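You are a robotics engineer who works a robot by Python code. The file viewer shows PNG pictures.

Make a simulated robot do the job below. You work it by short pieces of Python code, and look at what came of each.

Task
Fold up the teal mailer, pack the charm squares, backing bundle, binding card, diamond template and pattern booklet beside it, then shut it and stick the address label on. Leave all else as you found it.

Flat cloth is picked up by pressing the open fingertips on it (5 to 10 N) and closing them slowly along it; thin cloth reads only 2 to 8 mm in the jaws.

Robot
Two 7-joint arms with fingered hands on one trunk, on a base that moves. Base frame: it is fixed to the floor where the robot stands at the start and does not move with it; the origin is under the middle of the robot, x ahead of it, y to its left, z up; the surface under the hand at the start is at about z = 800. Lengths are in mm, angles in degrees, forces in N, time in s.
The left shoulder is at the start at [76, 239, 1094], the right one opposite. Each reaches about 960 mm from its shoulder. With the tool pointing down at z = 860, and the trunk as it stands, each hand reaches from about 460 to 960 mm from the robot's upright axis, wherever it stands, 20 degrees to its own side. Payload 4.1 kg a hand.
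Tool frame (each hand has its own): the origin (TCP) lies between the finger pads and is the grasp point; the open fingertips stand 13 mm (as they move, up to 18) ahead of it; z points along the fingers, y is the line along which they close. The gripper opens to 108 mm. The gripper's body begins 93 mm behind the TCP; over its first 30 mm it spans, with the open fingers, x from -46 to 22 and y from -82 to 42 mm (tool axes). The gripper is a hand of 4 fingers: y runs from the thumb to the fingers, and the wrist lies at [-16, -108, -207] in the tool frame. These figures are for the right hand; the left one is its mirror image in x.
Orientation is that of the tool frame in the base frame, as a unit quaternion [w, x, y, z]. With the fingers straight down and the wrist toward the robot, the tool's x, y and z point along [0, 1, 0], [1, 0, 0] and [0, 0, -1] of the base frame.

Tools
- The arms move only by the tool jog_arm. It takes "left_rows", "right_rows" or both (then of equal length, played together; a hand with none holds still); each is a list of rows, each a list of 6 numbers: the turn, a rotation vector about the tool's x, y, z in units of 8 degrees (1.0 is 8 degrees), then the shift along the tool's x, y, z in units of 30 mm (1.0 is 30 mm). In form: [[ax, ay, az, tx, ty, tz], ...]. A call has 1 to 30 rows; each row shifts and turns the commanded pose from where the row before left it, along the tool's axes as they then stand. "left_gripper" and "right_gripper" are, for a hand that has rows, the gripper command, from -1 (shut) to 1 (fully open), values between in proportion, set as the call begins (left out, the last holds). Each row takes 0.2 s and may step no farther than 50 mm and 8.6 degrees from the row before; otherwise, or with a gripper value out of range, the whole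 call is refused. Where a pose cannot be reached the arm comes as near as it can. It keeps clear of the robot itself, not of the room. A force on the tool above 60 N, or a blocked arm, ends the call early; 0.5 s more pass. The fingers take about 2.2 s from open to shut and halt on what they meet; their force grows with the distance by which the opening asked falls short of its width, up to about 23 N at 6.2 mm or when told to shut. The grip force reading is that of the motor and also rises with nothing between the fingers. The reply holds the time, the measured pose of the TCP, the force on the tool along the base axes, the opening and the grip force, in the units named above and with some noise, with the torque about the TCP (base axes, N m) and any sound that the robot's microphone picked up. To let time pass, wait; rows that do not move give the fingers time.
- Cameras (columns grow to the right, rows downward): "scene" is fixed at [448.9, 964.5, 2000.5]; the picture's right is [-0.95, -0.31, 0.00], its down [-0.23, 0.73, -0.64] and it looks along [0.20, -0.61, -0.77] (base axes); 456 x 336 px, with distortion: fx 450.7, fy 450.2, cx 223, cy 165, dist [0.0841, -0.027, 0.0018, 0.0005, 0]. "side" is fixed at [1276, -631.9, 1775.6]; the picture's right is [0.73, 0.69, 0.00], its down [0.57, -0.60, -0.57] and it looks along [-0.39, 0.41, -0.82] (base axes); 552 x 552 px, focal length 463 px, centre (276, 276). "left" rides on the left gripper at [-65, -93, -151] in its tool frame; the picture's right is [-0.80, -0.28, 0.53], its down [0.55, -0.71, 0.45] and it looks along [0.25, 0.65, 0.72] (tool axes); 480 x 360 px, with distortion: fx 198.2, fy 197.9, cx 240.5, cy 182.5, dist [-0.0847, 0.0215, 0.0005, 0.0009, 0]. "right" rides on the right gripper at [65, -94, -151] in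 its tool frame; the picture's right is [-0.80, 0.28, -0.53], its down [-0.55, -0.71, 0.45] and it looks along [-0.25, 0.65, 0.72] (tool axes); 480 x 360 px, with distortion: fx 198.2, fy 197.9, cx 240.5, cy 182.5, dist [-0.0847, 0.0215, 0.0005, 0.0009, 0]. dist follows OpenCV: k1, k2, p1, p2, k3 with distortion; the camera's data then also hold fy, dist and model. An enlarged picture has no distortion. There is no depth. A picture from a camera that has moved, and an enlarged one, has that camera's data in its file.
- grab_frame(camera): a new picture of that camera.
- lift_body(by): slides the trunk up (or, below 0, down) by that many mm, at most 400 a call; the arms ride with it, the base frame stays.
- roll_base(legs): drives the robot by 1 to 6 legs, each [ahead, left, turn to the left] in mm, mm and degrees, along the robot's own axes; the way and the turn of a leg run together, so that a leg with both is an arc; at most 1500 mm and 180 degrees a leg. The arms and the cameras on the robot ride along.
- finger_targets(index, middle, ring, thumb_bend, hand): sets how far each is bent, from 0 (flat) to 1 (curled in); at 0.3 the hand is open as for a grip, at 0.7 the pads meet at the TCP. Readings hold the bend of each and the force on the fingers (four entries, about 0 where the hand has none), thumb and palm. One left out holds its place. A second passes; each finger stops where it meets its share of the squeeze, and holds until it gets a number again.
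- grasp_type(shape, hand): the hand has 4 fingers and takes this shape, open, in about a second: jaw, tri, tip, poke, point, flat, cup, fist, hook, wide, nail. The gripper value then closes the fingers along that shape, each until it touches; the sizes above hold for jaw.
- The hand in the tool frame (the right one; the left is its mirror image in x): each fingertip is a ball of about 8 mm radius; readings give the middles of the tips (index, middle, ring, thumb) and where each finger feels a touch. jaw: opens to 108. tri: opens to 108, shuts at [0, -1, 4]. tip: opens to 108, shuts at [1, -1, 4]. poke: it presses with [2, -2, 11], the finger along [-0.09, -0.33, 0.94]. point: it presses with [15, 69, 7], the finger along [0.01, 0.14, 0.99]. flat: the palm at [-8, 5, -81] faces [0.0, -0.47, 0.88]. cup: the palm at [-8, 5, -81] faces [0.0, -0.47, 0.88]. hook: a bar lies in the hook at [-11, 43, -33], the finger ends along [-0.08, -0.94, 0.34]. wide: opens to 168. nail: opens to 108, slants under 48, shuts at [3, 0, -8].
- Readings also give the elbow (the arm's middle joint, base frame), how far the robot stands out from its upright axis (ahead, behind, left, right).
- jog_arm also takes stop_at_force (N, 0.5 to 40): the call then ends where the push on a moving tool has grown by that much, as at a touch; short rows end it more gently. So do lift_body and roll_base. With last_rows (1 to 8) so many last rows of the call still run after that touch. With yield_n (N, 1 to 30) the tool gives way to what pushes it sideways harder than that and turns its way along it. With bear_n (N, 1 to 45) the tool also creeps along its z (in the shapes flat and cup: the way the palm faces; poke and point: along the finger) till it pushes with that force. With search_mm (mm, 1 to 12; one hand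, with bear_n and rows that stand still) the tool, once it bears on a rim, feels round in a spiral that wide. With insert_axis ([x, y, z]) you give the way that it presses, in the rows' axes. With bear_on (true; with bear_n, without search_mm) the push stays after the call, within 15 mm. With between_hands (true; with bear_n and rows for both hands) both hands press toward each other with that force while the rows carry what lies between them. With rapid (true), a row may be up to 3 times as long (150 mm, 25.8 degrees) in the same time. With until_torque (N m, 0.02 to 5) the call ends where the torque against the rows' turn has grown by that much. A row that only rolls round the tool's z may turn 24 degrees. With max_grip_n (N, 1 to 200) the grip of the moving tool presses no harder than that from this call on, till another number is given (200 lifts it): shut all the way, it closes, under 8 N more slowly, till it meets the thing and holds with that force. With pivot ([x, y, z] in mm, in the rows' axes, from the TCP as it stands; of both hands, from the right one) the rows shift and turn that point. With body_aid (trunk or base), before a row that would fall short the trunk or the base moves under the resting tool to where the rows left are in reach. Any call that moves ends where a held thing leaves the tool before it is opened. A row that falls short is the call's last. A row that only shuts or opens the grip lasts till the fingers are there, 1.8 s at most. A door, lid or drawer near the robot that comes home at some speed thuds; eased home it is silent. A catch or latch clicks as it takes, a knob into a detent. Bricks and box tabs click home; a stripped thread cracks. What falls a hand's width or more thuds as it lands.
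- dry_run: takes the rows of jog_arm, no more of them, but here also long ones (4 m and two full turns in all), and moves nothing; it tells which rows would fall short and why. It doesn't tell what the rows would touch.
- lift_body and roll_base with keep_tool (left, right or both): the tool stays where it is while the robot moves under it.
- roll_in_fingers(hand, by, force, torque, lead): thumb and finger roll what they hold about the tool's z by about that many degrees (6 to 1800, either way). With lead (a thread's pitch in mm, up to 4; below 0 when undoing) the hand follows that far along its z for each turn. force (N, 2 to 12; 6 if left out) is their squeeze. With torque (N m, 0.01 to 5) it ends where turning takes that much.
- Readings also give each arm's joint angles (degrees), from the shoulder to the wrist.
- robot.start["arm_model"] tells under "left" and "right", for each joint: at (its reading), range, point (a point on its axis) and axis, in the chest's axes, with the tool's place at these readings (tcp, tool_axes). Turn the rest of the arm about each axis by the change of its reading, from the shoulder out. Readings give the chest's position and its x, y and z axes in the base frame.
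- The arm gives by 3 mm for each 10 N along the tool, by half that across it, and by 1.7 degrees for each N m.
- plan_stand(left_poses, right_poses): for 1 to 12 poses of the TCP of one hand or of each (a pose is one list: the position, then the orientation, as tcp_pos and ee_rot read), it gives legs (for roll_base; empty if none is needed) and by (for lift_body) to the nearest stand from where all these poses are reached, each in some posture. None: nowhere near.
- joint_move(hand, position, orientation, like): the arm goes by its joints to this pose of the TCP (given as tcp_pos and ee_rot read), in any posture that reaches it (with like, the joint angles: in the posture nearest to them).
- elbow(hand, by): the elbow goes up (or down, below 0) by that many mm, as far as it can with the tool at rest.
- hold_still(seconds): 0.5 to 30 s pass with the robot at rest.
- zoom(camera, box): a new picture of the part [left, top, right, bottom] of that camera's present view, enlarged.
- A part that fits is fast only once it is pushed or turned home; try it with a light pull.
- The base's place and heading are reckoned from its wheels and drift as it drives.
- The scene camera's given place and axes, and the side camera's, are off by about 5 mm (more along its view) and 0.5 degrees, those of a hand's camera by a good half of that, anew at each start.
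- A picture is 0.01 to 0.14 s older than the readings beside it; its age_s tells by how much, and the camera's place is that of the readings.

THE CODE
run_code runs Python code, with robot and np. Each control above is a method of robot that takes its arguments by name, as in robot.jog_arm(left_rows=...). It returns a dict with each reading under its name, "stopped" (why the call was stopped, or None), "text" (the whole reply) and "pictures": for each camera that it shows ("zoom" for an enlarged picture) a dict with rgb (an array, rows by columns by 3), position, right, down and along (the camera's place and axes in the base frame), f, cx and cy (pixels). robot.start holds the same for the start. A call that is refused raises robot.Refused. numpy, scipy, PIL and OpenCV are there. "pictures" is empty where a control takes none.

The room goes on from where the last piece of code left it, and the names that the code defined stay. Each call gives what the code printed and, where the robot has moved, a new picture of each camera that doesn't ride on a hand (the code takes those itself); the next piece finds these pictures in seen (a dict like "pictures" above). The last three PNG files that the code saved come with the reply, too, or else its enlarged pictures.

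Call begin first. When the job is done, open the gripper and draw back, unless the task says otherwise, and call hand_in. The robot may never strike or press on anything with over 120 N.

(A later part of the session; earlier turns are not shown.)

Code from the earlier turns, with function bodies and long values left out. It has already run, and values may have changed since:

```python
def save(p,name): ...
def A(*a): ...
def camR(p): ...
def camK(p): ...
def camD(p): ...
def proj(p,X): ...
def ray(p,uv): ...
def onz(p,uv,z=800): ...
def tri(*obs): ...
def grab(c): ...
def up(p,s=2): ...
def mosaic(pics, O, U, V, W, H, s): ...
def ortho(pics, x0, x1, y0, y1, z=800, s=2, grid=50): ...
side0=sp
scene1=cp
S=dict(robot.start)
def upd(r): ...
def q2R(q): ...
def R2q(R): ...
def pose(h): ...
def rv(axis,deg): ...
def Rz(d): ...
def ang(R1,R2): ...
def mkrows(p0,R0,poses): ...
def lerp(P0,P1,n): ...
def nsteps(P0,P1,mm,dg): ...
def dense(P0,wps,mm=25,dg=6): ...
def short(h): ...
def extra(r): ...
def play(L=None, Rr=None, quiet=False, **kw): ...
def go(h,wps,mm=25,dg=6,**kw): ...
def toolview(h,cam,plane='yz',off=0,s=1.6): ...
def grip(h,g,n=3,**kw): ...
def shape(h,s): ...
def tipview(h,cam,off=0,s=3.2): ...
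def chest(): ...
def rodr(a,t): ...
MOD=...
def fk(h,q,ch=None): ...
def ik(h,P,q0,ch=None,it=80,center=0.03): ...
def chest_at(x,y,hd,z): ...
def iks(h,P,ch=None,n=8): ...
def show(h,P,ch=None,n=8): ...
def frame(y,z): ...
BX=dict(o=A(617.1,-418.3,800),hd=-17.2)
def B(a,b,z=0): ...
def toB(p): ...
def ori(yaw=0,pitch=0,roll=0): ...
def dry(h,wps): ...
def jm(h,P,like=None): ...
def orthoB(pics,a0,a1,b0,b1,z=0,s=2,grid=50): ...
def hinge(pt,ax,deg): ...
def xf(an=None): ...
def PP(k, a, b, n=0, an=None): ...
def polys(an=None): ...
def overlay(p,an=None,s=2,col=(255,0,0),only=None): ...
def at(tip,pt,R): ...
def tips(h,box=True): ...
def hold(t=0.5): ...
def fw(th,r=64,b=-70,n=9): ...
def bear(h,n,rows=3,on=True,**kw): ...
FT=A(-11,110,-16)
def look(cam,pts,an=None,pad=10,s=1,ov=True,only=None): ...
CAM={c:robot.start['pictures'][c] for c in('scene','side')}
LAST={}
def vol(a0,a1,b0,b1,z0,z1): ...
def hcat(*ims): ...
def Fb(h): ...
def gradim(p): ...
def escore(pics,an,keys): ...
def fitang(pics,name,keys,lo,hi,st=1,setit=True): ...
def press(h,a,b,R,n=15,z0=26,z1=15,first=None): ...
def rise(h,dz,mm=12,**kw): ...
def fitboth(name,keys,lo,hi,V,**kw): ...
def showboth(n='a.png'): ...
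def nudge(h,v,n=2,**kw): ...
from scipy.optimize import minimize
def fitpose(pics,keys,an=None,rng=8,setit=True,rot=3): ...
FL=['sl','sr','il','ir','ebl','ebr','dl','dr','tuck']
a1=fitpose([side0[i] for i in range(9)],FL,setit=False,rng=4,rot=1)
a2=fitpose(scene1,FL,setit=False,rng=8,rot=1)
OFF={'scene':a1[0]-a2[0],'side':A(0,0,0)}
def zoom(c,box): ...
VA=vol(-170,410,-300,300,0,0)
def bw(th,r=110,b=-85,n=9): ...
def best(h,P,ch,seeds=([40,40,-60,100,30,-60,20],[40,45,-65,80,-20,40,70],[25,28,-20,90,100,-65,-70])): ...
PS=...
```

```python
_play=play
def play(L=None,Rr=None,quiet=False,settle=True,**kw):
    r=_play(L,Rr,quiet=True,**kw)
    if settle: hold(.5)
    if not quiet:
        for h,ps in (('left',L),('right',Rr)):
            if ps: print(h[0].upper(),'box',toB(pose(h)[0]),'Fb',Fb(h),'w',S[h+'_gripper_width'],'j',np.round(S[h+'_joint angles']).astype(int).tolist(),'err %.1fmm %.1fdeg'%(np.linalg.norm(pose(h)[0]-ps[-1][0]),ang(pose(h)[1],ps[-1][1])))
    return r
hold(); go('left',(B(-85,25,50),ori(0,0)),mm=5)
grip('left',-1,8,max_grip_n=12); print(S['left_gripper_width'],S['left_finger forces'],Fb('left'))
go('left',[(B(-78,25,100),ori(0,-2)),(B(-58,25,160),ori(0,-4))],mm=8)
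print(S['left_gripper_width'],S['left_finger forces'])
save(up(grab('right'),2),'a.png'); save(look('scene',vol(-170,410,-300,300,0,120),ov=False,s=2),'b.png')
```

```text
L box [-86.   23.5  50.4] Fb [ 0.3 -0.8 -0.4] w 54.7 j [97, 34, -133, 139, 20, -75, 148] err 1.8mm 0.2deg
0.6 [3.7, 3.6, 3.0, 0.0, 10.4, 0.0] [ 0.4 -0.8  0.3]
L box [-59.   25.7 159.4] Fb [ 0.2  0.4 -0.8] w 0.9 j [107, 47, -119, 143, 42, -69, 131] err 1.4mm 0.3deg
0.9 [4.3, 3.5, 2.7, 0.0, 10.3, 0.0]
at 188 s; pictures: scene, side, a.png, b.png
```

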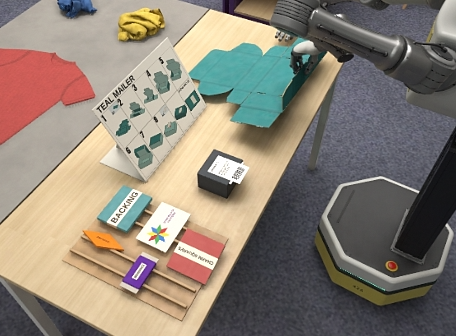

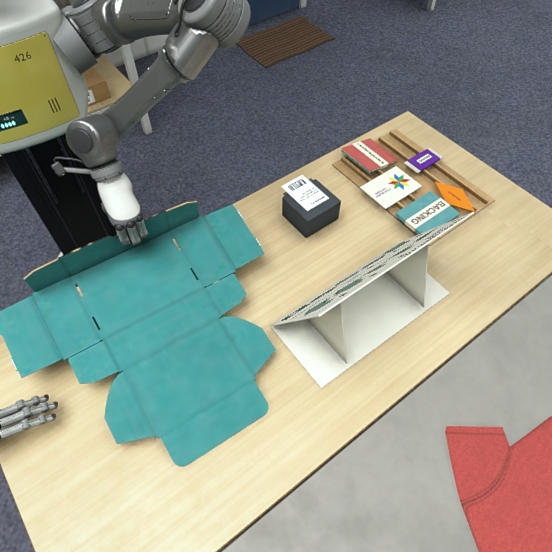

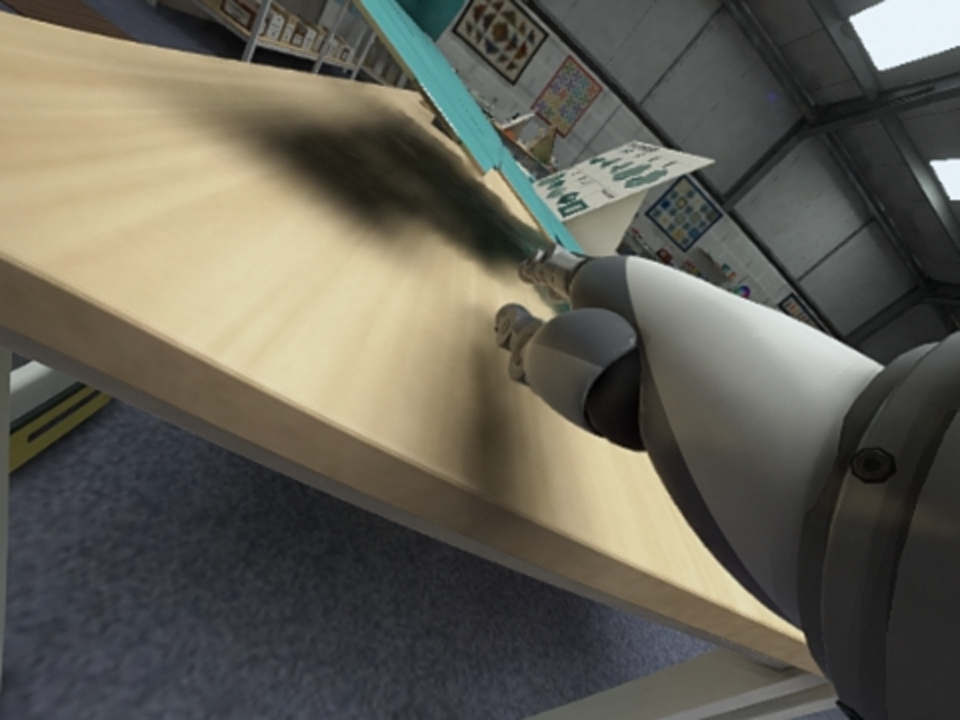

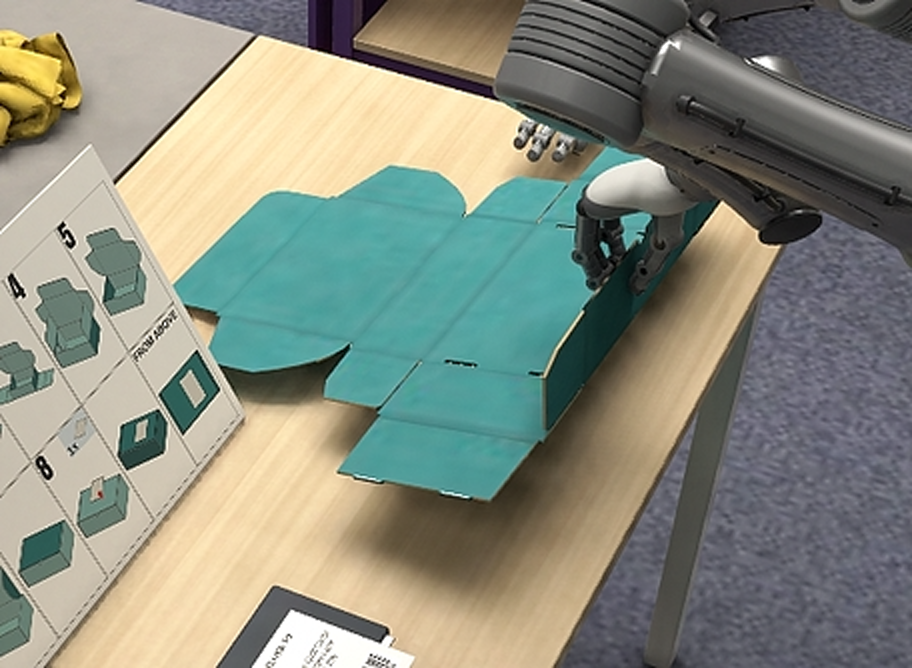

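```python
sd=CAM['side']; sc=LAST['scene']
for nm,a,b in (('notchR',(466,217),(120,372)),('earR back corner',(515,178),(79,384)),('notchL',(352,343),(219,318)),('dustR',(392,166),(118,443))):
    X,e=tri((sc,(a[0]/2,a[1]/2)),(sd,b)); print(nm,toB(X),np.round(e,1))
```

```text
notchR [ 177.6 -113.4   44.1] [0.7 0.7]
earR back corner [ 163.4 -195.    50.7] [1.7 1.7]
notchL [169.1 127.3  46.5] [0.4 0.4]
dustR [ 306.9 -173.1   22.2] [0.9 0.9]
at 188 s; pictures: none, as the robot has not moved
```

```python
go('left',(B(-50,25,192),ori(0,-4)),mm=8)
go('right',at(FT,B(165,-245,24),ori(90,20)),mm=8); print(tips('right'))
r=go('right',at(FT,B(165,-70,26),ori(92,22)),mm=10,stop_at_force=6); print(tips('right'),S['right_finger forces'])
save(up(grab('right'),2),'a.png'); save(look('side',vol(-170,410,-300,300,0,120),ov=False,s=1),'b.png')
```

```text
L box [-48.4  25.2 192.3] Fb [ 0.8  0.4 -0.8] w 1.5 j [111, 49, -116, 143, 48, -67, 127] err 1.6mm 0.3deg
R box [ 151.1 -340.5  -27.1] Fb [-0.1 -0.   0.3] w 103.9 j [57, 45, -97, 31, -6, 76, 55] err 4.1mm 0.3deg
[[ 137.6 -251.9   32.6]
 [ 163.1 -240.1   31.4]
 [ 185.7 -250.3   33.4]
 [ 136.9 -301.1   19.5]]
R box [ 159.5 -165.9  -32.2] Fb [-0.5  0.7 -0.3] w 103.9 j [60, 37, -94, 41, -9, 61, 63] err 3.1mm 0.4deg
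[[ 144.3  -79.6   30.3]
 [ 169.4  -67.1   29.3]
 [ 192.3  -76.7   30.8]
 [ 144.8 -128.3   15.7]] [0.0, 0.0, 0.1, 0.0, 0.0, 0.2]
at 201 s; pictures: scene, side, a.png, b.png
```

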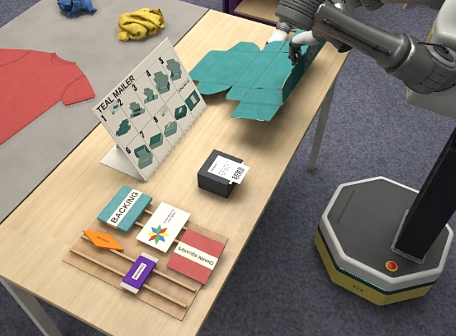

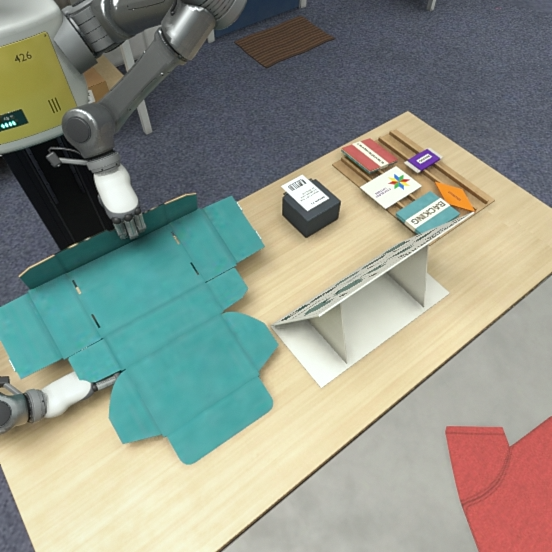

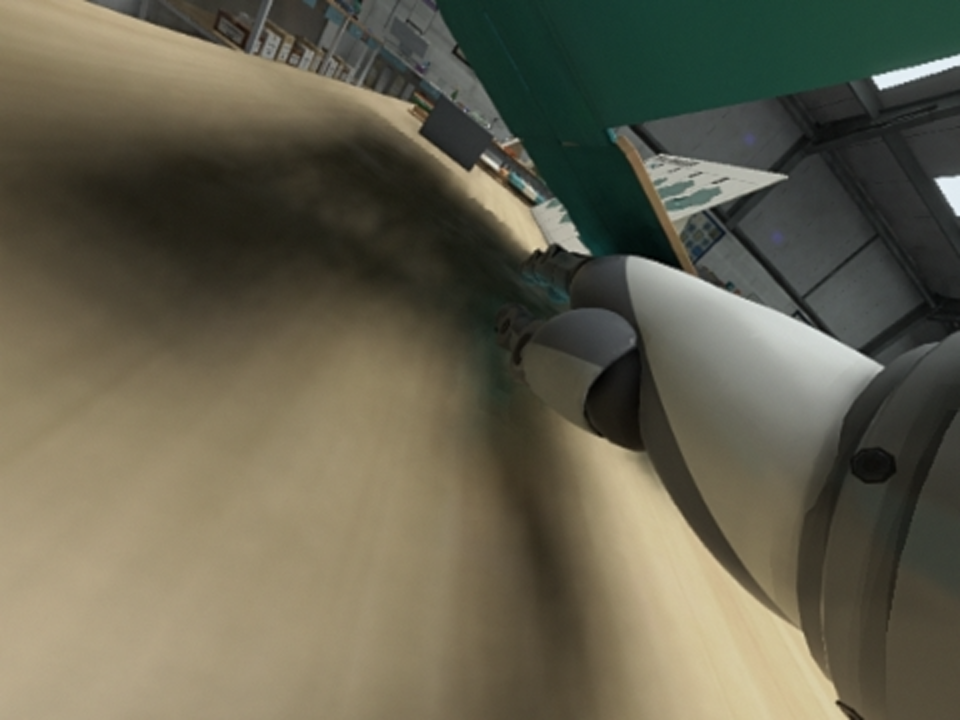

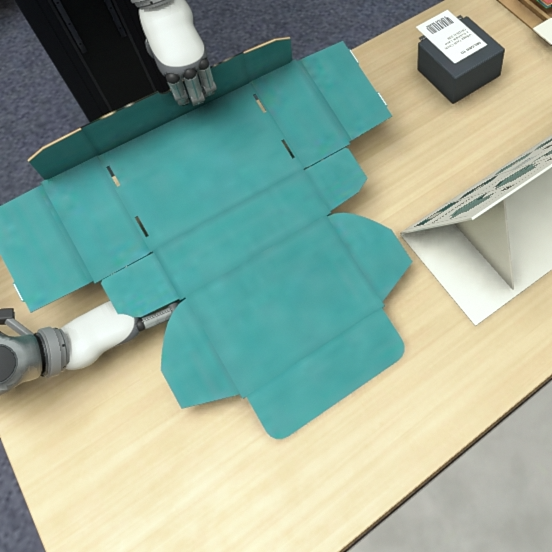

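```python
def campos(h):
    p,R=pose(h); return toB(p+R@A(65 if h=='right' else -65,-94,-151))
print(campos('right'))
go('right',at(FT,B(170,-68,27),ori(104,22)),mm=6,dg=3); print(campos('right'),tips('right'))
go('left',[(B(-66,25,130),ori(-2,-4)),(B(-80,25,80),ori(-3,-3))],mm=8)
r=go('left',(B(-82,25,48),ori(-3,-3)),mm=3,stop_at_force=3)
print(Fb('right'),S['right_finger forces'])
save(hcat(look('side',vol(-170,410,-300,300,0,120),ov=False),look('scene',vol(-170,410,-300,300,0,120),ov=False)),'a.png');save(grab('right'),'b.png')
```

```text
[  99.1 -311.    73.3]
R box [ 175.1 -165.5  -30.7] Fb [ 0.5  0.5 -0.2] w 103.9 j [63, 23, -123, 13, 18, 82, 55] err 7.8mm 5.1deg
[ 132.8 -317.5   74.1] [[ 148.9  -82.    32. ]
 [ 172.2  -66.4   31.2]
 [ 196.2  -73.2   32.8]
 [ 155.5 -130.3   17.2]]
L box [-79.9  24.5  80.3] Fb [-1.  -0.4  0.4] w 0.0 j [95, 41, -124, 140, 26, -73, 135] err 0.6mm 0.3deg
  !! stopped in row 11 (left hand): the force on the tool changed by as much as was asked; the commanded pose now lies on the row's line, as far along as the tool got []
L box [-80.9  24.1  51.5] Fb [ 0.3 -0.6  1.4] w 0.4 j [91, 40, -125, 138, 22, -74, 135] err 3.8mm 0.3deg
[ 0.8 -0.5 -1.2] [0.8, 0.2, 0.0, 0.1, 0.0, 0.5]
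at 211 s; pictures: scene, side, a.png, b.png
```

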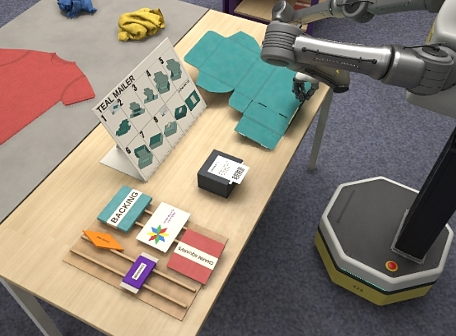

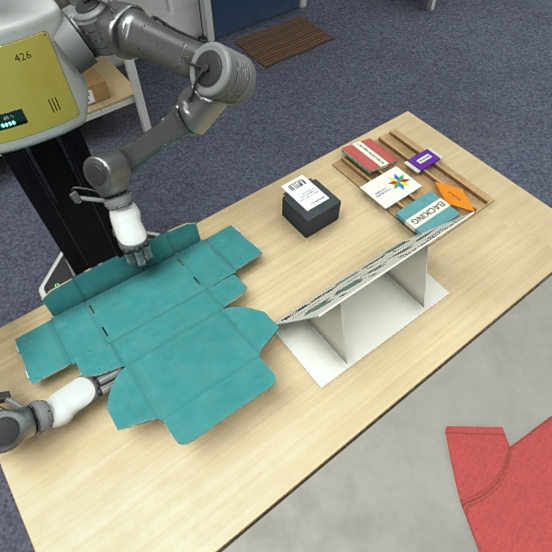

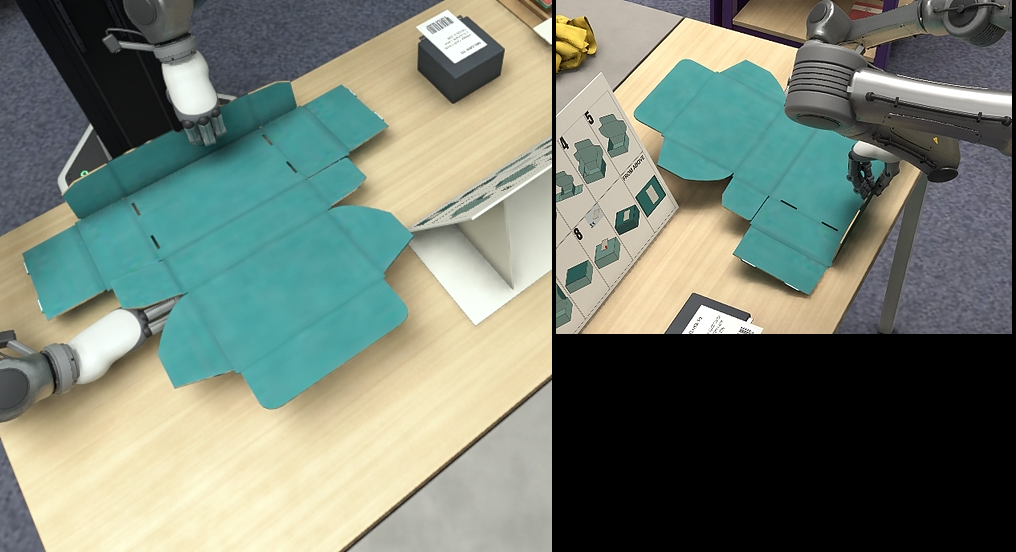

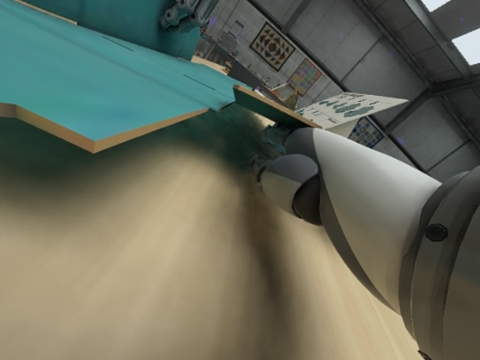

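```python
grip('left',0.0,5,max_grip_n=200)
go('left',(B(-75,30,135),ori(-3,0)),mm=12)
grip('left',0.9,1)
go('left',[(B(-25,40,140),ori(-45,0)),(B(-12,10,130),ori(-88,-2.5))])
save(hcat(look('side',vol(-170,410,-300,300,0,120),ov=False),look('scene',vol(-170,410,-300,300,0,120),ov=False)),'a.png')
print(Fb('right'),S['right_finger forces'])
```

```text
L box [-74.2  30.4 136.2] Fb [ 0.5 -0.1 -0.3] w 53.6 j [116, 38, -138, 144, 25, -63, 148] err 1.5mm 0.3deg
L box [-12.6   9.9 130.3] Fb [-0.5 -0.7  0.6] w 103.2 j [108, 47, -134, 110, -2, 14, 86] err 0.6mm 0.3deg
[ 0.4  0.5 -0.6] [0.0, 0.0, 0.6, 0.0, 0.1, 0.1]
at 222 s; pictures: scene, side, a.png
```

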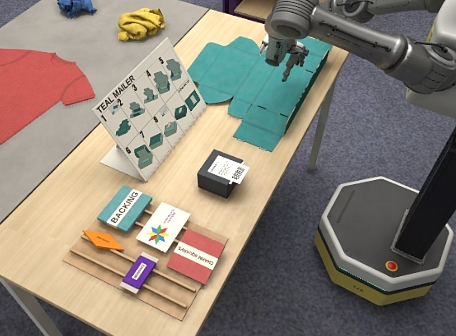

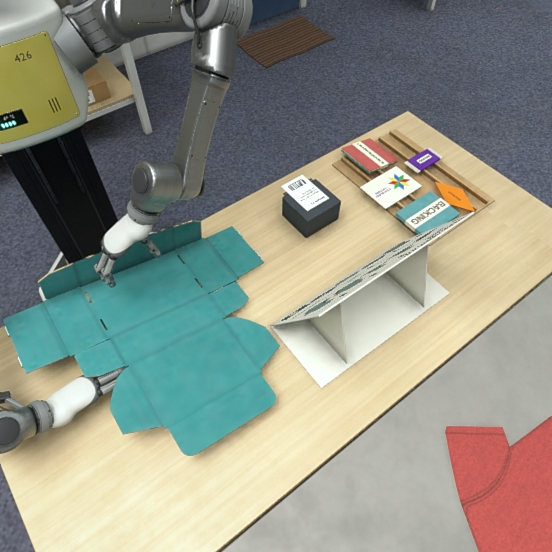

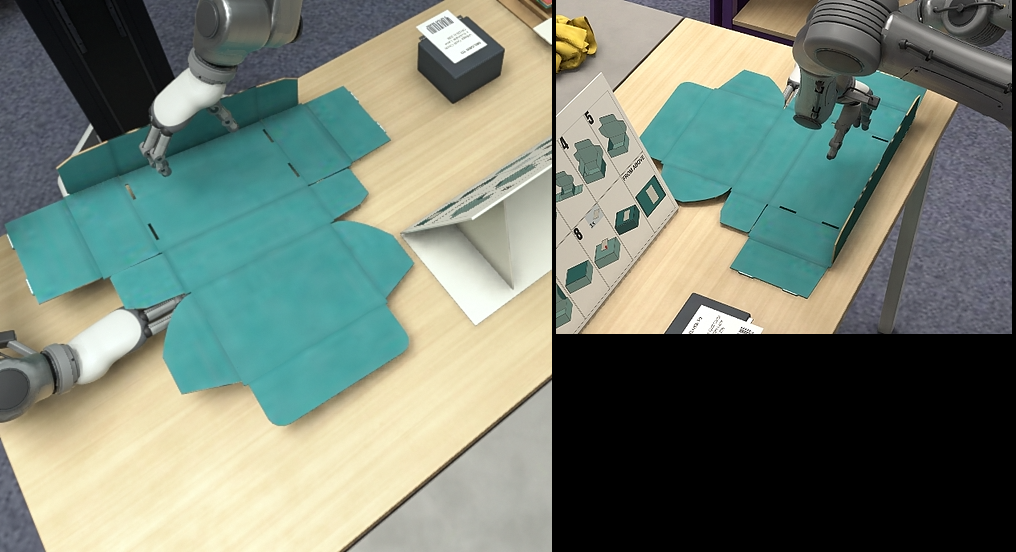

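```python
go('left',(B(-12,10,60),ori(-88,-2.5)),mm=12,quiet=True)
go('left',(B(-12,10,16),ori(-88,-2.5)),mm=4)
bear('left',16,6); print(Fb('right'),S['right_finger forces'])
look('side',VA,ov=False);look('scene',VA,ov=False)
PB=lambda:[LAST['side'],LAST['scene']]
print(fitpose(PB(),['sl','sr','il','ir','front','efl','efr'],rng=15,rot=6))
print(fitang(PB(),'back',['ebl','dl','tuck'],0,60)); showboth(); print(tips('right'))
```

```text
L box [-11.2   8.3  26.5] Fb [-0.4  3.3 21.5] w 102.4 j [92, 43, -129, 103, -4, 8, 79] err 10.7mm 1.9deg
L p=[ 613.8 -407.4  826.3] F=[-0.5  6.1 17.5] w=103.1 j=[93, 43, -130, 103, -4, 8, 79] [0.0, 17.5, 0.1, 0.1, 0.1, 0.0]
[ 2.3 -4.3 -7.3] [7.7, 0.0, 0.0, 0.0, 0.1, 0.0]
(array([ 620.1, -408.3,  800. ]), np.float64(-9.19), np.float64(0.328))
('back', 29.0, 0.23, 0.12)
[[ 142.  -107.6   30.8]
 [ 165.6  -94.5   29.5]
 [ 190.5 -103.1   30.4]
 [ 143.5 -156.    15.2]]
at 230 s; pictures: scene, side, a.png
```

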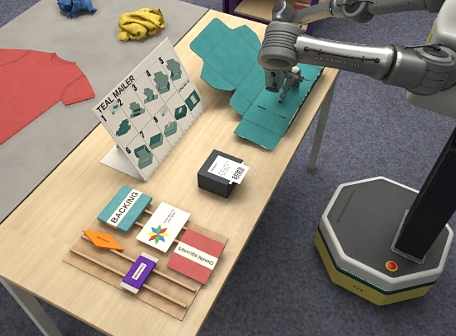

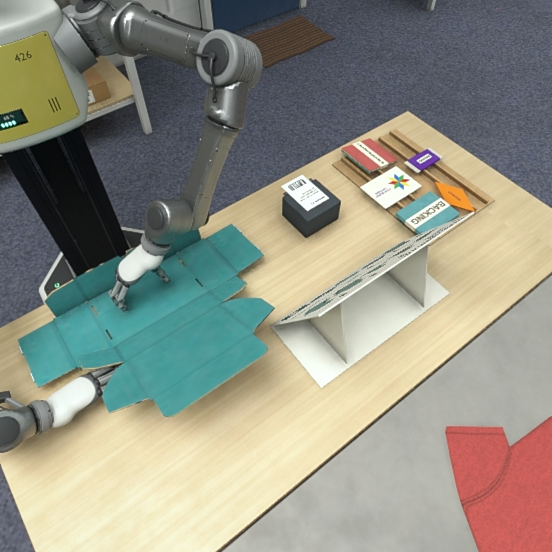

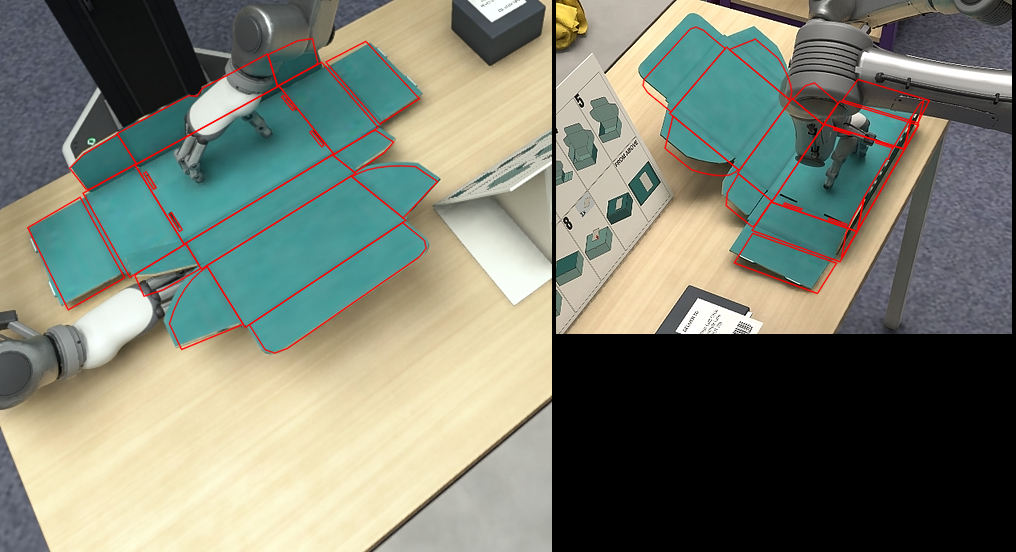

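```python
IT=A(12,98.6,-21.4)
print(dry('right',[at(IT,bw(30,100),ori(82,24)),at(IT,bw(60,110),ori(92,27)),at(IT,bw(88,110),ori(98,28))]))
go('right',at(IT,bw(28,98),ori(82,24)),mm=5,dg=3); print(tips('right')[0],S['right_finger forces'],toB(pose('left')[0]),Fb('left'))
bear('left',18,6)
look('side',VA,ov=False);look('scene',VA,ov=False)
print(fitpose(PB(),['sl','sr','il','ir','front','efl','efr'],rng=10,rot=3))
print(fitang(PB(),'back',['ebl','dl','tuck'],0,60)); showboth(); print(tips('right'),tips('left'))
```

```text
every row is in reach
right fingertips at the last pose, as now bent (base frame): [[698.0, -505.0, 921.0], [723.0, -493.0, 920.0], [747.0, -504.0, 921.0], [696.0, -551.0, 899.0]]
R box [ 172.4 -166.6  -20.6] Fb [ 1.  -1.2 -5.6] w 103.8 j [64, 33, -103, 39, 4, 59, 60] err 3.5mm 0.4deg
[171.5 -83.4  45.6] [5.0, 0.1, 0.0, 0.1, 0.1, 0.1] [-6.7  3.1 22.7] [ 0.3  4.6 14.4]
L p=[ 611.4 -408.   817. ] F=[ 0.4  0.5 10.9] w=103.2 j=[92, 42, -130, 102, -4, 8, 79] [0.1, 11.3, 0.1, 0.1, 0.1, 0.1]
(array([ 627.5, -410.4,  800. ]), np.float64(-10.37), np.float64(0.439))
('back', 45.0, 0.56, 0.17)
[[ 165.9  -76.5   50.6]
 [ 191.   -69.3   46.7]
 [ 214.2  -81.9   46.8]
 [ 159.2 -125.6   29.7]] [[-27.6 -58.5  10.1]
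 [ -9.1 -60.9  11.7]
 [  7.9 -60.7  14.8]
 [ -6.4  58.7  16.5]]
at 234 s; pictures: scene, side, a.png
```

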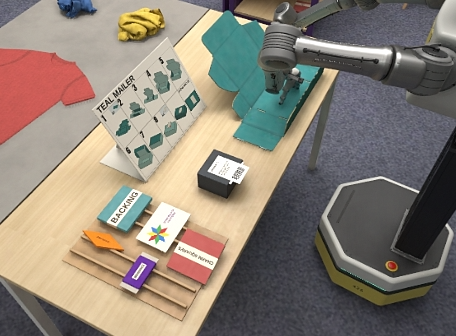

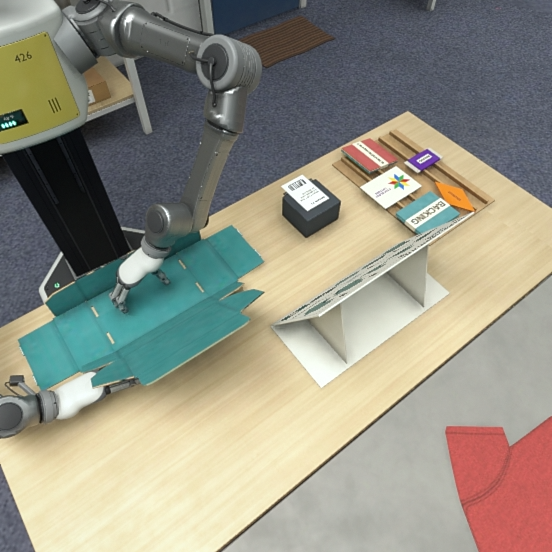

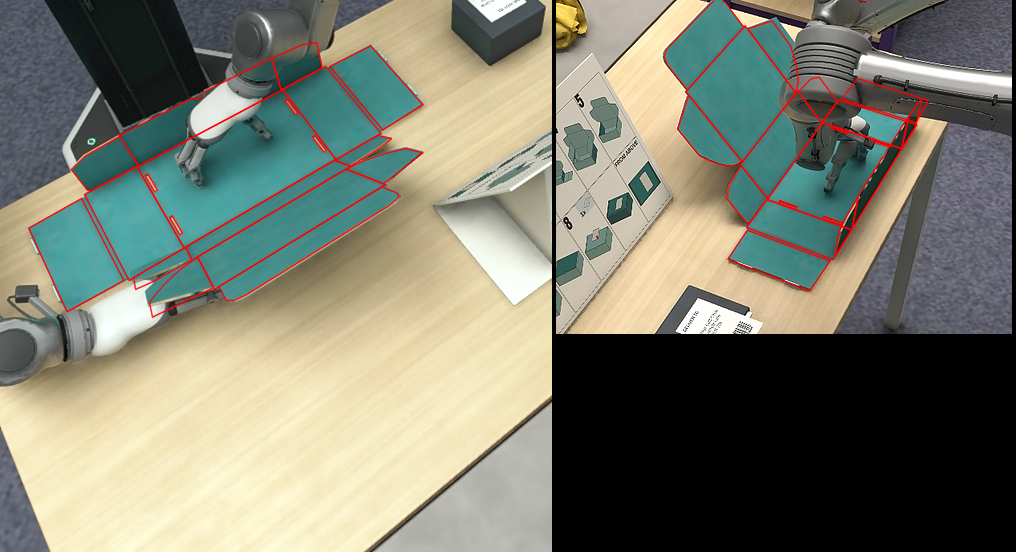

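```python
print(toB(S['left_elbow']))
bear('left',18,6)
for th,yw,pt in ((45,88,30),(60,94,32),(75,98,32),(86,100,32)):
    go('right',at(IT,bw(th,108,b=-80),ori(yw,pt)),mm=6,dg=3); print(th,S['right_finger forces'],Fb('left'))
VB=vol(-100,200,-300,300,0,0)+vol(60,200,-120,120,320,330)
look('side',VB,ov=False);look('scene',VB,ov=False)
print(fitang(PB(),'back',['ebl','dl','tuck'],60,110)); showboth()
```

```text
[-83.6 332.  462.3]
L p=[ 611.5 -408.4  816.6] F=[-0.6 -0.7 18.2] w=100.9 j=[91, 43, -129, 102, -4, 8, 78] [0.1, 18.2, 0.0, 0.0, 0.1, 0.0]
R box [ 178.3 -155.6    3.5] Fb [ 1.8 -1.1 -1.6] w 103.9 j [63, 22, -110, 14, 15, 80, 59] err 1.8mm 0.3deg
45 [2.4, 0.0, 0.0, 0.0, 0.0, 0.0] [ 0.3 -1.5 16.4]
R box [ 162.9 -152.    21.6] Fb [ 1.3  0.  -0.1] w 0.1 j [65, 22, -120, 15, 24, 85, 56] err 2.1mm 0.4deg
60 [2.3, 0.1, 0.0, 0.1, 0.1, 0.0] [-0.3 -2.4 17.8]
R box [ 140.6 -149.    32.5] Fb [1.1 1.  0.8] w 0.0 j [67, 30, -109, 32, 10, 79, 55] err 2.7mm 0.1deg
75 [1.9, 0.0, 0.0, 0.1, 0.1, 0.0] [ 0.4 -2.  17.4]
R box [ 125.6 -147.6   38.5] Fb [3.  1.8 0.8] w 104.0 j [68, 34, -108, 39, 8, 77, 54] err 1.7mm 0.4deg
86 [2.1, 0.0, 0.1, 0.0, 0.0, 0.0] [ 0.  -2.3 17.5]
('back', 88.0, 0.53, 0.23)
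at 243 s; pictures: scene, side, a.png
```

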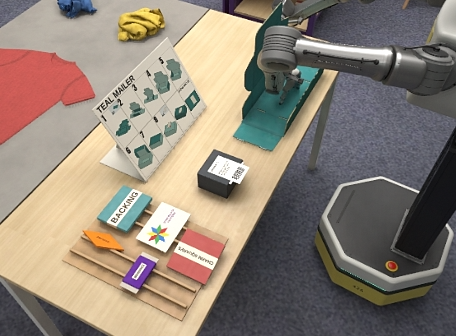

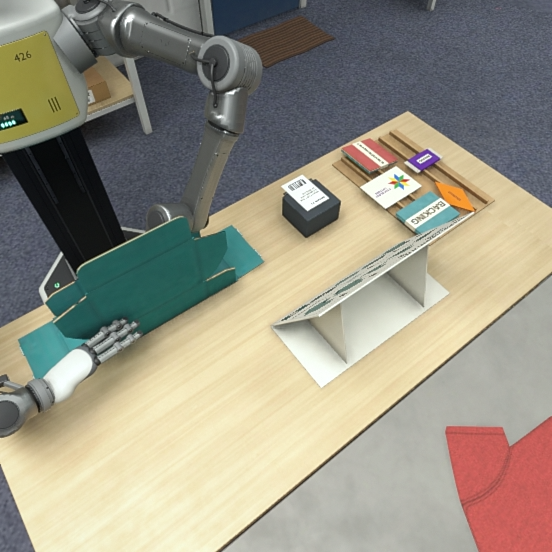

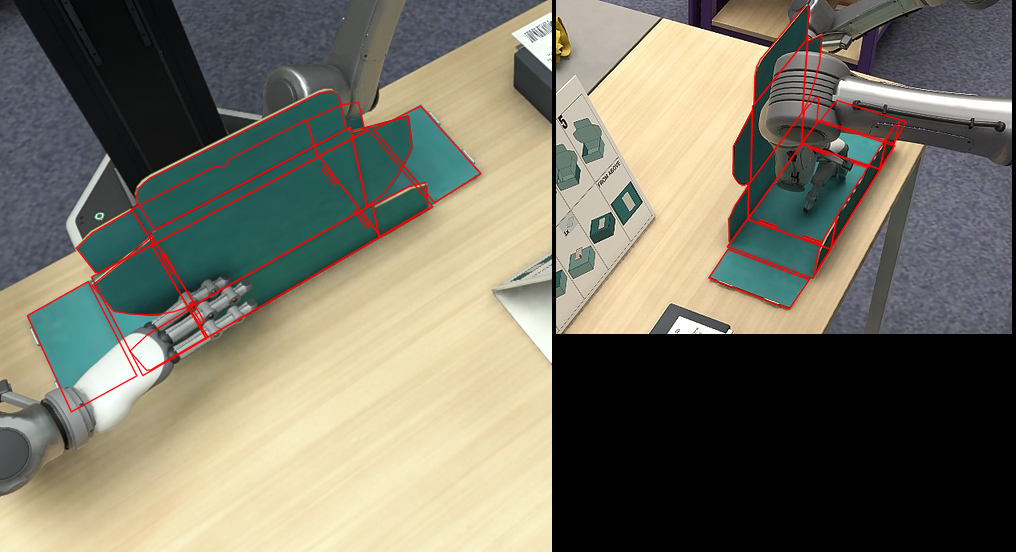

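```python
save(overlay(grab('right')),'b.png')
go('right',at(IT,bw(48,112,b=-90),ori(92,30)),mm=6,dg=3); print(S['right_finger forces'])
look('side',VB,ov=False);look('scene',VB,ov=False)
print(fitang(PB(),'back',['ebl','dl','tuck'],30,110))
print(fitang(PB(),'ebr',['ebr'],-10,100),fitang(PB(),'dr',['dr'],-10,100)); showboth()
save(overlay(grab('right')),'c.png')
```

```text
R box [ 162.2 -157.6   19.2] Fb [ 0.3 -0.4 -0.7] w 104.0 j [68, 21, -147, 17, 49, 88, 52] err 21.6mm 3.6deg
[0.8, 0.0, 0.0, 0.0, 0.0, 0.1]
('back', 66.0, 0.57, 0.21)
('ebr', 8.0, 0.39, 0.25) ('dr', 0.0, 0.49, 0.21)
at 246 s; pictures: scene, side, b.png, a.png, c.png
```

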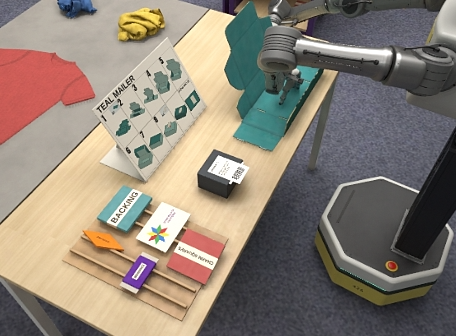

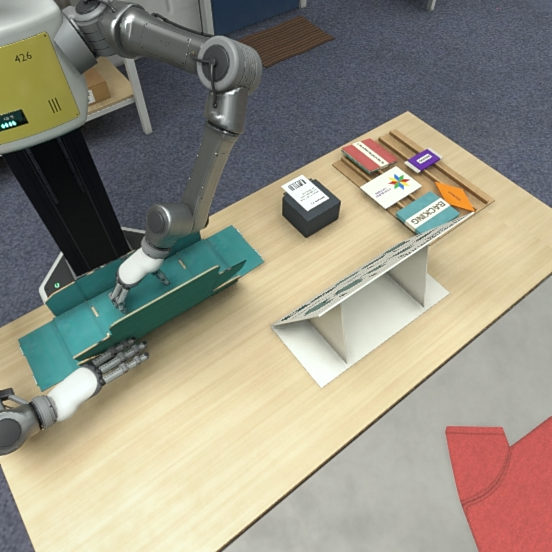

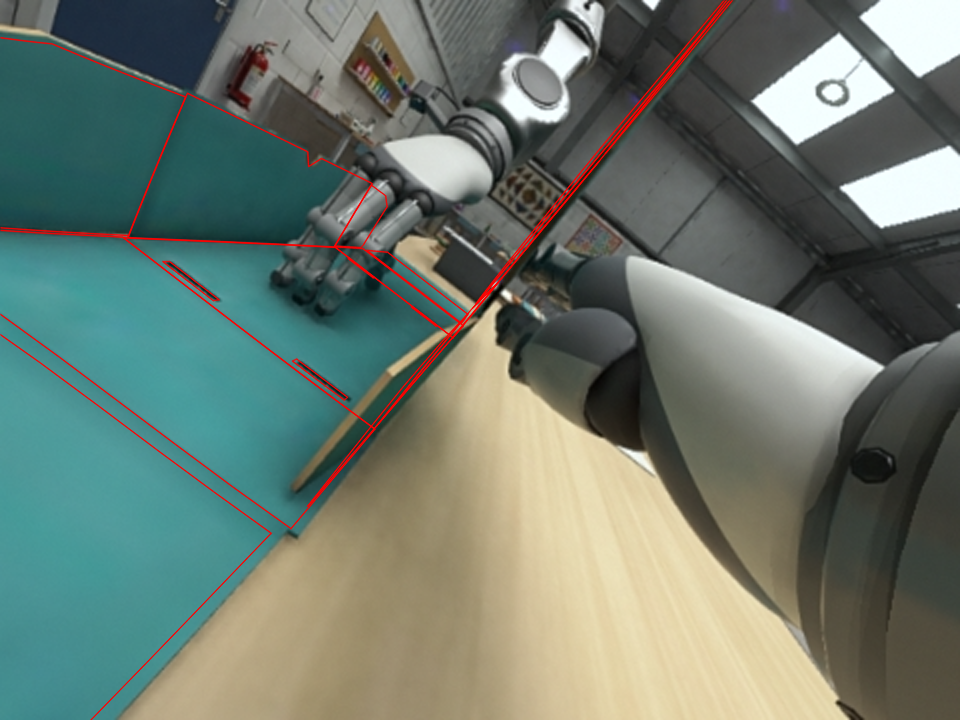

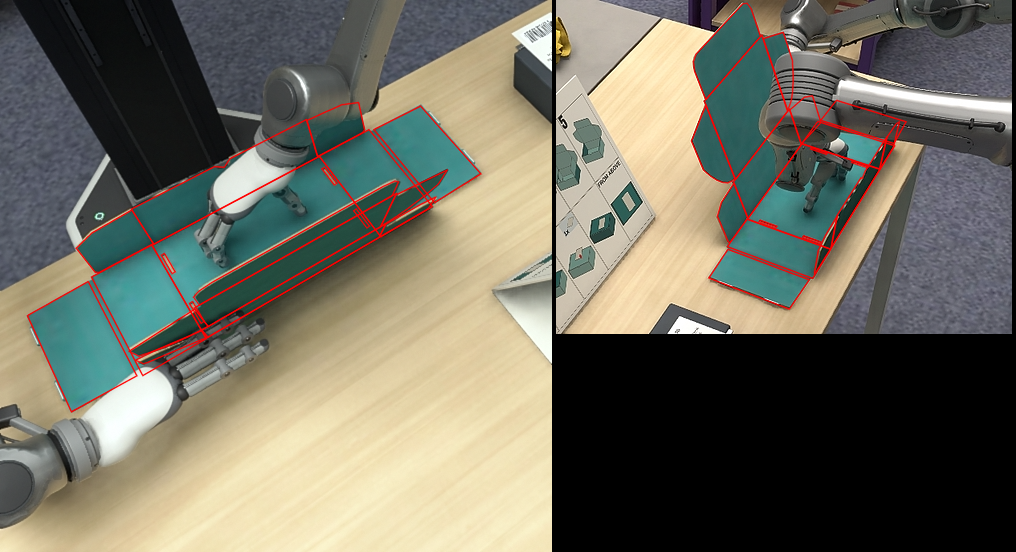

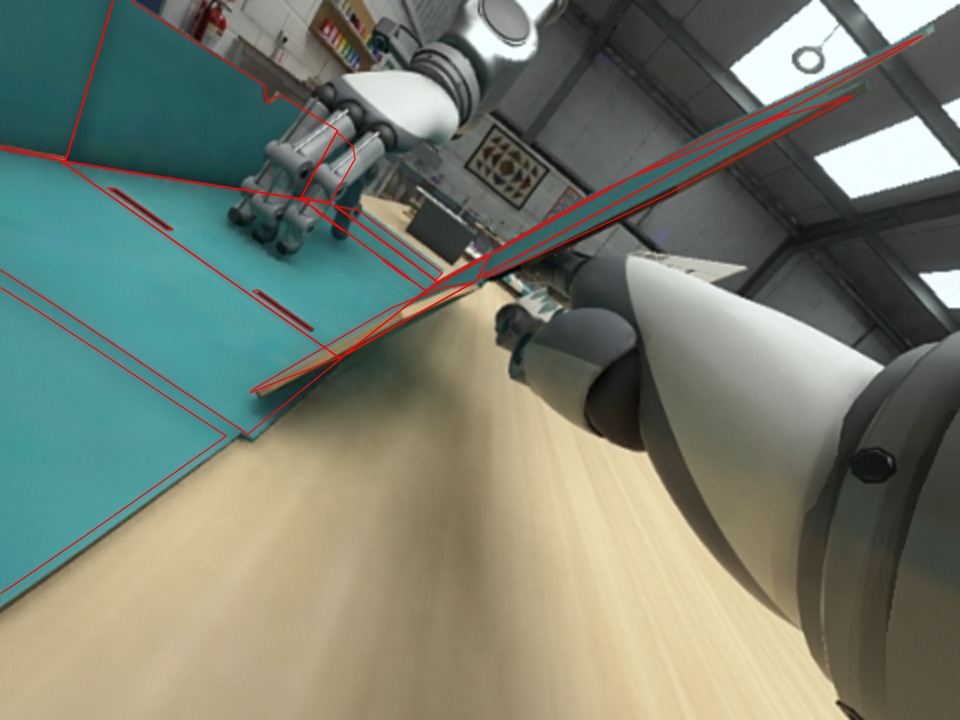

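```python
print(toB(S['chest position']))
go('right',at(IT,bw(56,108,b=-80),ori(88,30)),mm=6,dg=3)
go('right',at(IT,bw(56,108,b=-80),ori(88,30)),mm=6,dg=3); print(S['right_finger forces'])
rise('left',25,quiet=True); grip('left',0.65,1)
go('left',[(B(-5,130,60),ori(-88,-2)),(B(-5,250,120),ori(-60,-2)),(B(-12,252,40),ori(-18,-2))],mm=20)
press('left',-12,252,ori(-18,-3.5),20)
print(tips('left'),campos('left'),toB(S['left_elbow']))
look('side',VB,ov=False);look('scene',VB,ov=False)
print(fitang(PB(),'back',['ebl','dl','tuck'],30,110)); showboth()
```

```text
[-543.9  -14.9  405.5]
R box [ 158.  -154.5   18.2] Fb [ 1.4 -0.5 -0.4] w 103.7 j [73, 34, -124, 46, 30, 65, 48] err 3.8mm 0.4deg
R box [ 161.  -156.3   19. ] Fb [ 1.   1.5 -1.8] w 103.7 j [73, 34, -124, 46, 30, 65, 48] err 2.0mm 0.8deg
[0.9, 0.1, 0.1, 0.0, 0.0, 0.0]
L box [-12.3 253.1  40.1] Fb [0.  0.5 1. ] w 92.1 j [78, 79, -124, 127, 5, -36, 102] err 1.1mm 0.5deg
L p=[ 661.8 -161.4  816.9] F=[-1.9  3.1 21.2] w=88.9 j=[74, 76, -122, 124, 2, -38, 104] [0.0, 21.2, 0.0, 0.0, 0.0, 0.0]
[[ 35.7 226.6  11.7]
 [ 41.  245.2  12.3]
 [ 47.4 260.4  15. ]
 [-60.4 273.2  14.8]] [-118.3  215.3  168.9] [-223.8  527.   441.9]
('back', 57.0, 0.42, 0.17)
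at 261 s; pictures: scene, side, a.png
```

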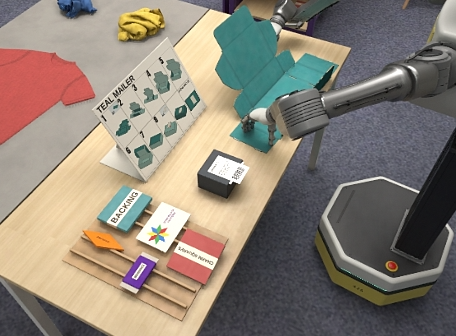

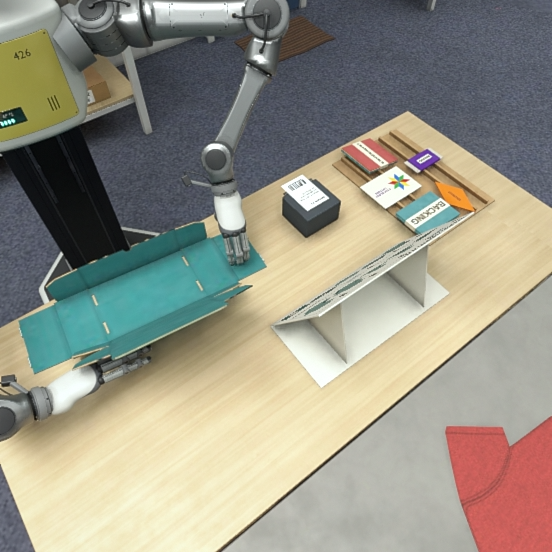

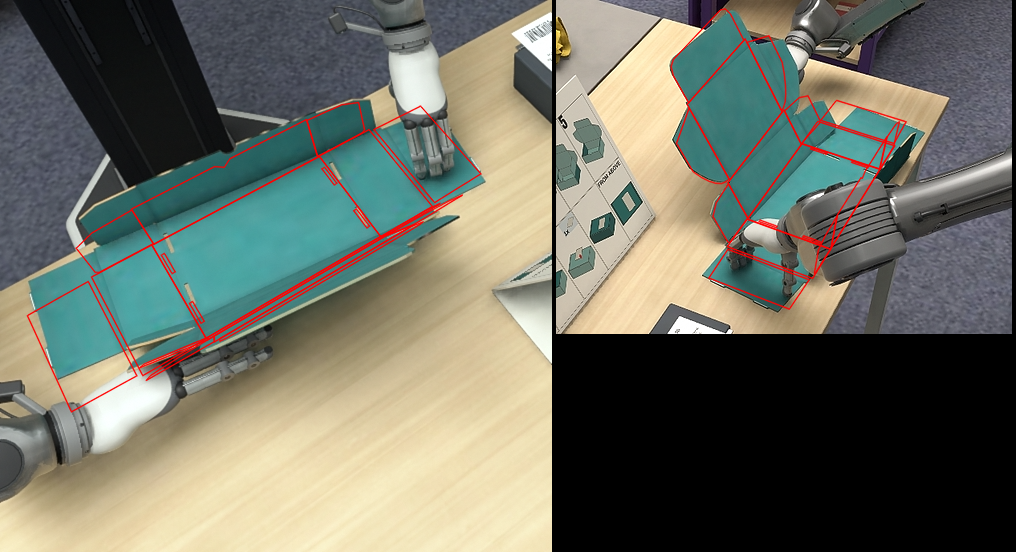

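```python
print(fitpose(PB(),['sl','sr','il','ir','front','efl','efr'],rng=25,rot=8))
print(fitang(PB(),'back',['ebl','dl','tuck','dr'],30,110))
rise('left',12,quiet=True)
press('left',-10,252,ori(-15,-6.5),22)
print(tips('left'),campos('left'),tips('right'))
look('side',VB,ov=False);look('scene',VB,ov=False); showboth()
```

```text
(array([ 612.2, -399.2,  800. ]), np.float64(-16.4), np.float64(0.482))
('back', 52.0, 0.54, 0.18)
L p=[ 674.9 -156.7  818.8] F=[-3.2  4.3 23.8] w=88.6 j=[78, 76, -124, 122, 10, -32, 96] [0.1, 23.2, 0.1, 0.1, 0.0, 0.0]
[[ 39.3 228.3  10.7]
 [ 42.1 247.5  11.3]
 [ 49.5 262.6  13.7]
 [-58.7 269.8  19.8]] [-104.6  207.5  176.1] [[ 176.9  -68.7   94. ]
 [ 198.9  -55.4   94.6]
 [ 225.1  -63.    93.7]
 [ 178.2 -114.6   71.5]]
at 267 s; pictures: scene, side, a.png
```

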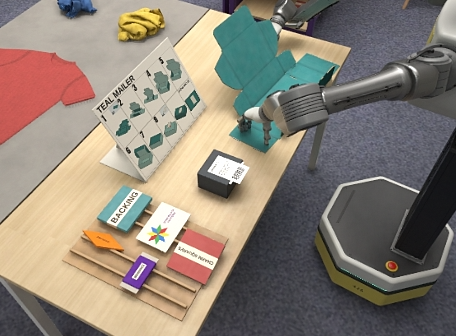

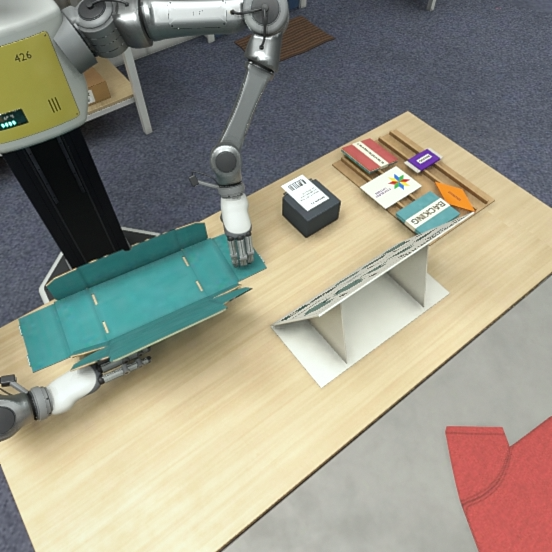

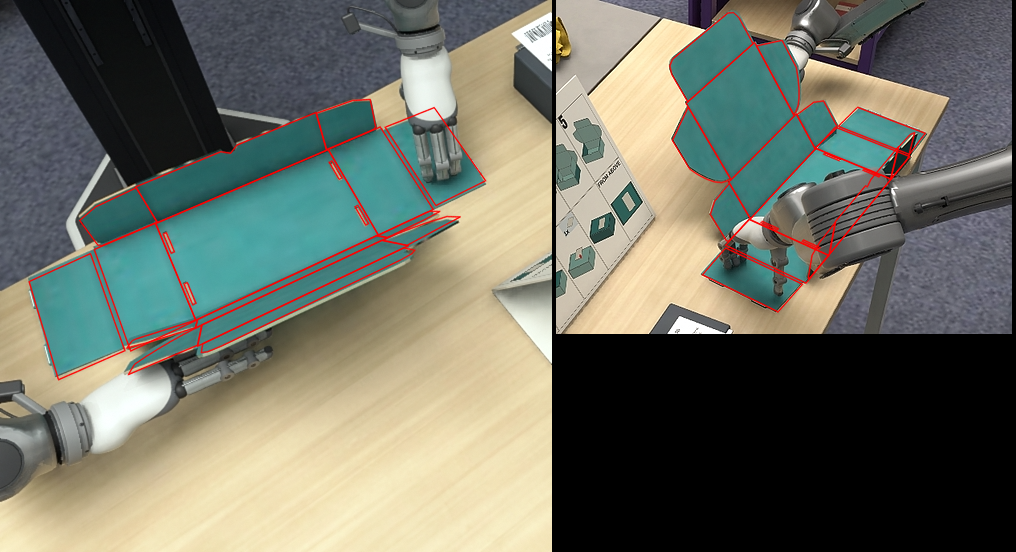

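```python
rise('left',12,quiet=True)
press('left',-10,250,ori(-15,1.5),22)
print(tips('left'),campos('left'))
for th,yw,pt in ((60,92,32),(75,96,32),(90,98,32),(105,100,30)):
    go('right',at(IT,bw(th,105,b=-55),ori(yw,pt)),mm=6,dg=3); print(th,S['right_finger forces'],Fb('left'))
VB=vol(-100,100,-300,300,0,0)+vol(-120,100,-120,120,320,330)
look('side',VB,ov=False);look('scene',VB,ov=False)
print(fitpose(PB(),['sl','sr','il','ir','front','efl','efr'],rng=8,rot=3))
print(fitang(PB(),'back',['ebl','dl','tuck','dr'],80,130)); showboth(); save(overlay(grab('right'),s=1),'b.png')
```

```text
L p=[ 673.6 -157.9  815. ] F=[-1.3  3.6 24. ] w=88.3 j=[69, 78, -117, 122, -2, -34, 102] [0.0, 12.9, 0.0, 0.0, 10.2, 0.0]
[[ 39.  226.6  12.3]
 [ 42.5 244.7  12.3]
 [ 48.8 261.   15.8]
 [-59.4 268.3  10.3]] [-121.6  208.8  162.1]
R box [ 161.3 -128.9   14.9] Fb [1.7 0.1 0. ] w 0.0 j [72, 39, -119, 60, 30, 55, 44] err 3.6mm 0.2deg
60 [0.6, 0.0, 0.0, 0.1, 0.0, 0.1] [-5.1  2.2 20.8]
R box [ 139.4 -124.6   30.2] Fb [ 0.9  0.8 -1.3] w 103.7 j [74, 41, -120, 66, 27, 55, 44] err 1.2mm 0.5deg
75 [1.5, 0.0, 0.0, 0.0, 0.1, 0.0] [-3.2  1.4 21.2]
R box [ 117.3 -125.4   36.4] Fb [ 1.9  0.2 -1.3] w 0.1 j [75, 44, -119, 71, 25, 54, 42] err 2.1mm 0.3deg
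90 [1.9, 0.0, 0.0, 0.0, 0.0, 0.1] [-1.6 -0.9 21.5]
R box [  89.  -125.9   36.7] Fb [2.  0.1 0.9] w 0.1 j [76, 46, -120, 77, 23, 50, 41] err 1.9mm 0.3deg
105 [1.6, 0.0, 0.1, 0.0, 0.0, 0.0] [-1.7 -0.6 22. ]
(array([ 607. , -400.6,  800. ]), np.float64(-20.05), np.float64(0.335))
('back', 103.0, 0.53, 0.19)
at 282 s; pictures: scene, side, a.png, b.png
```

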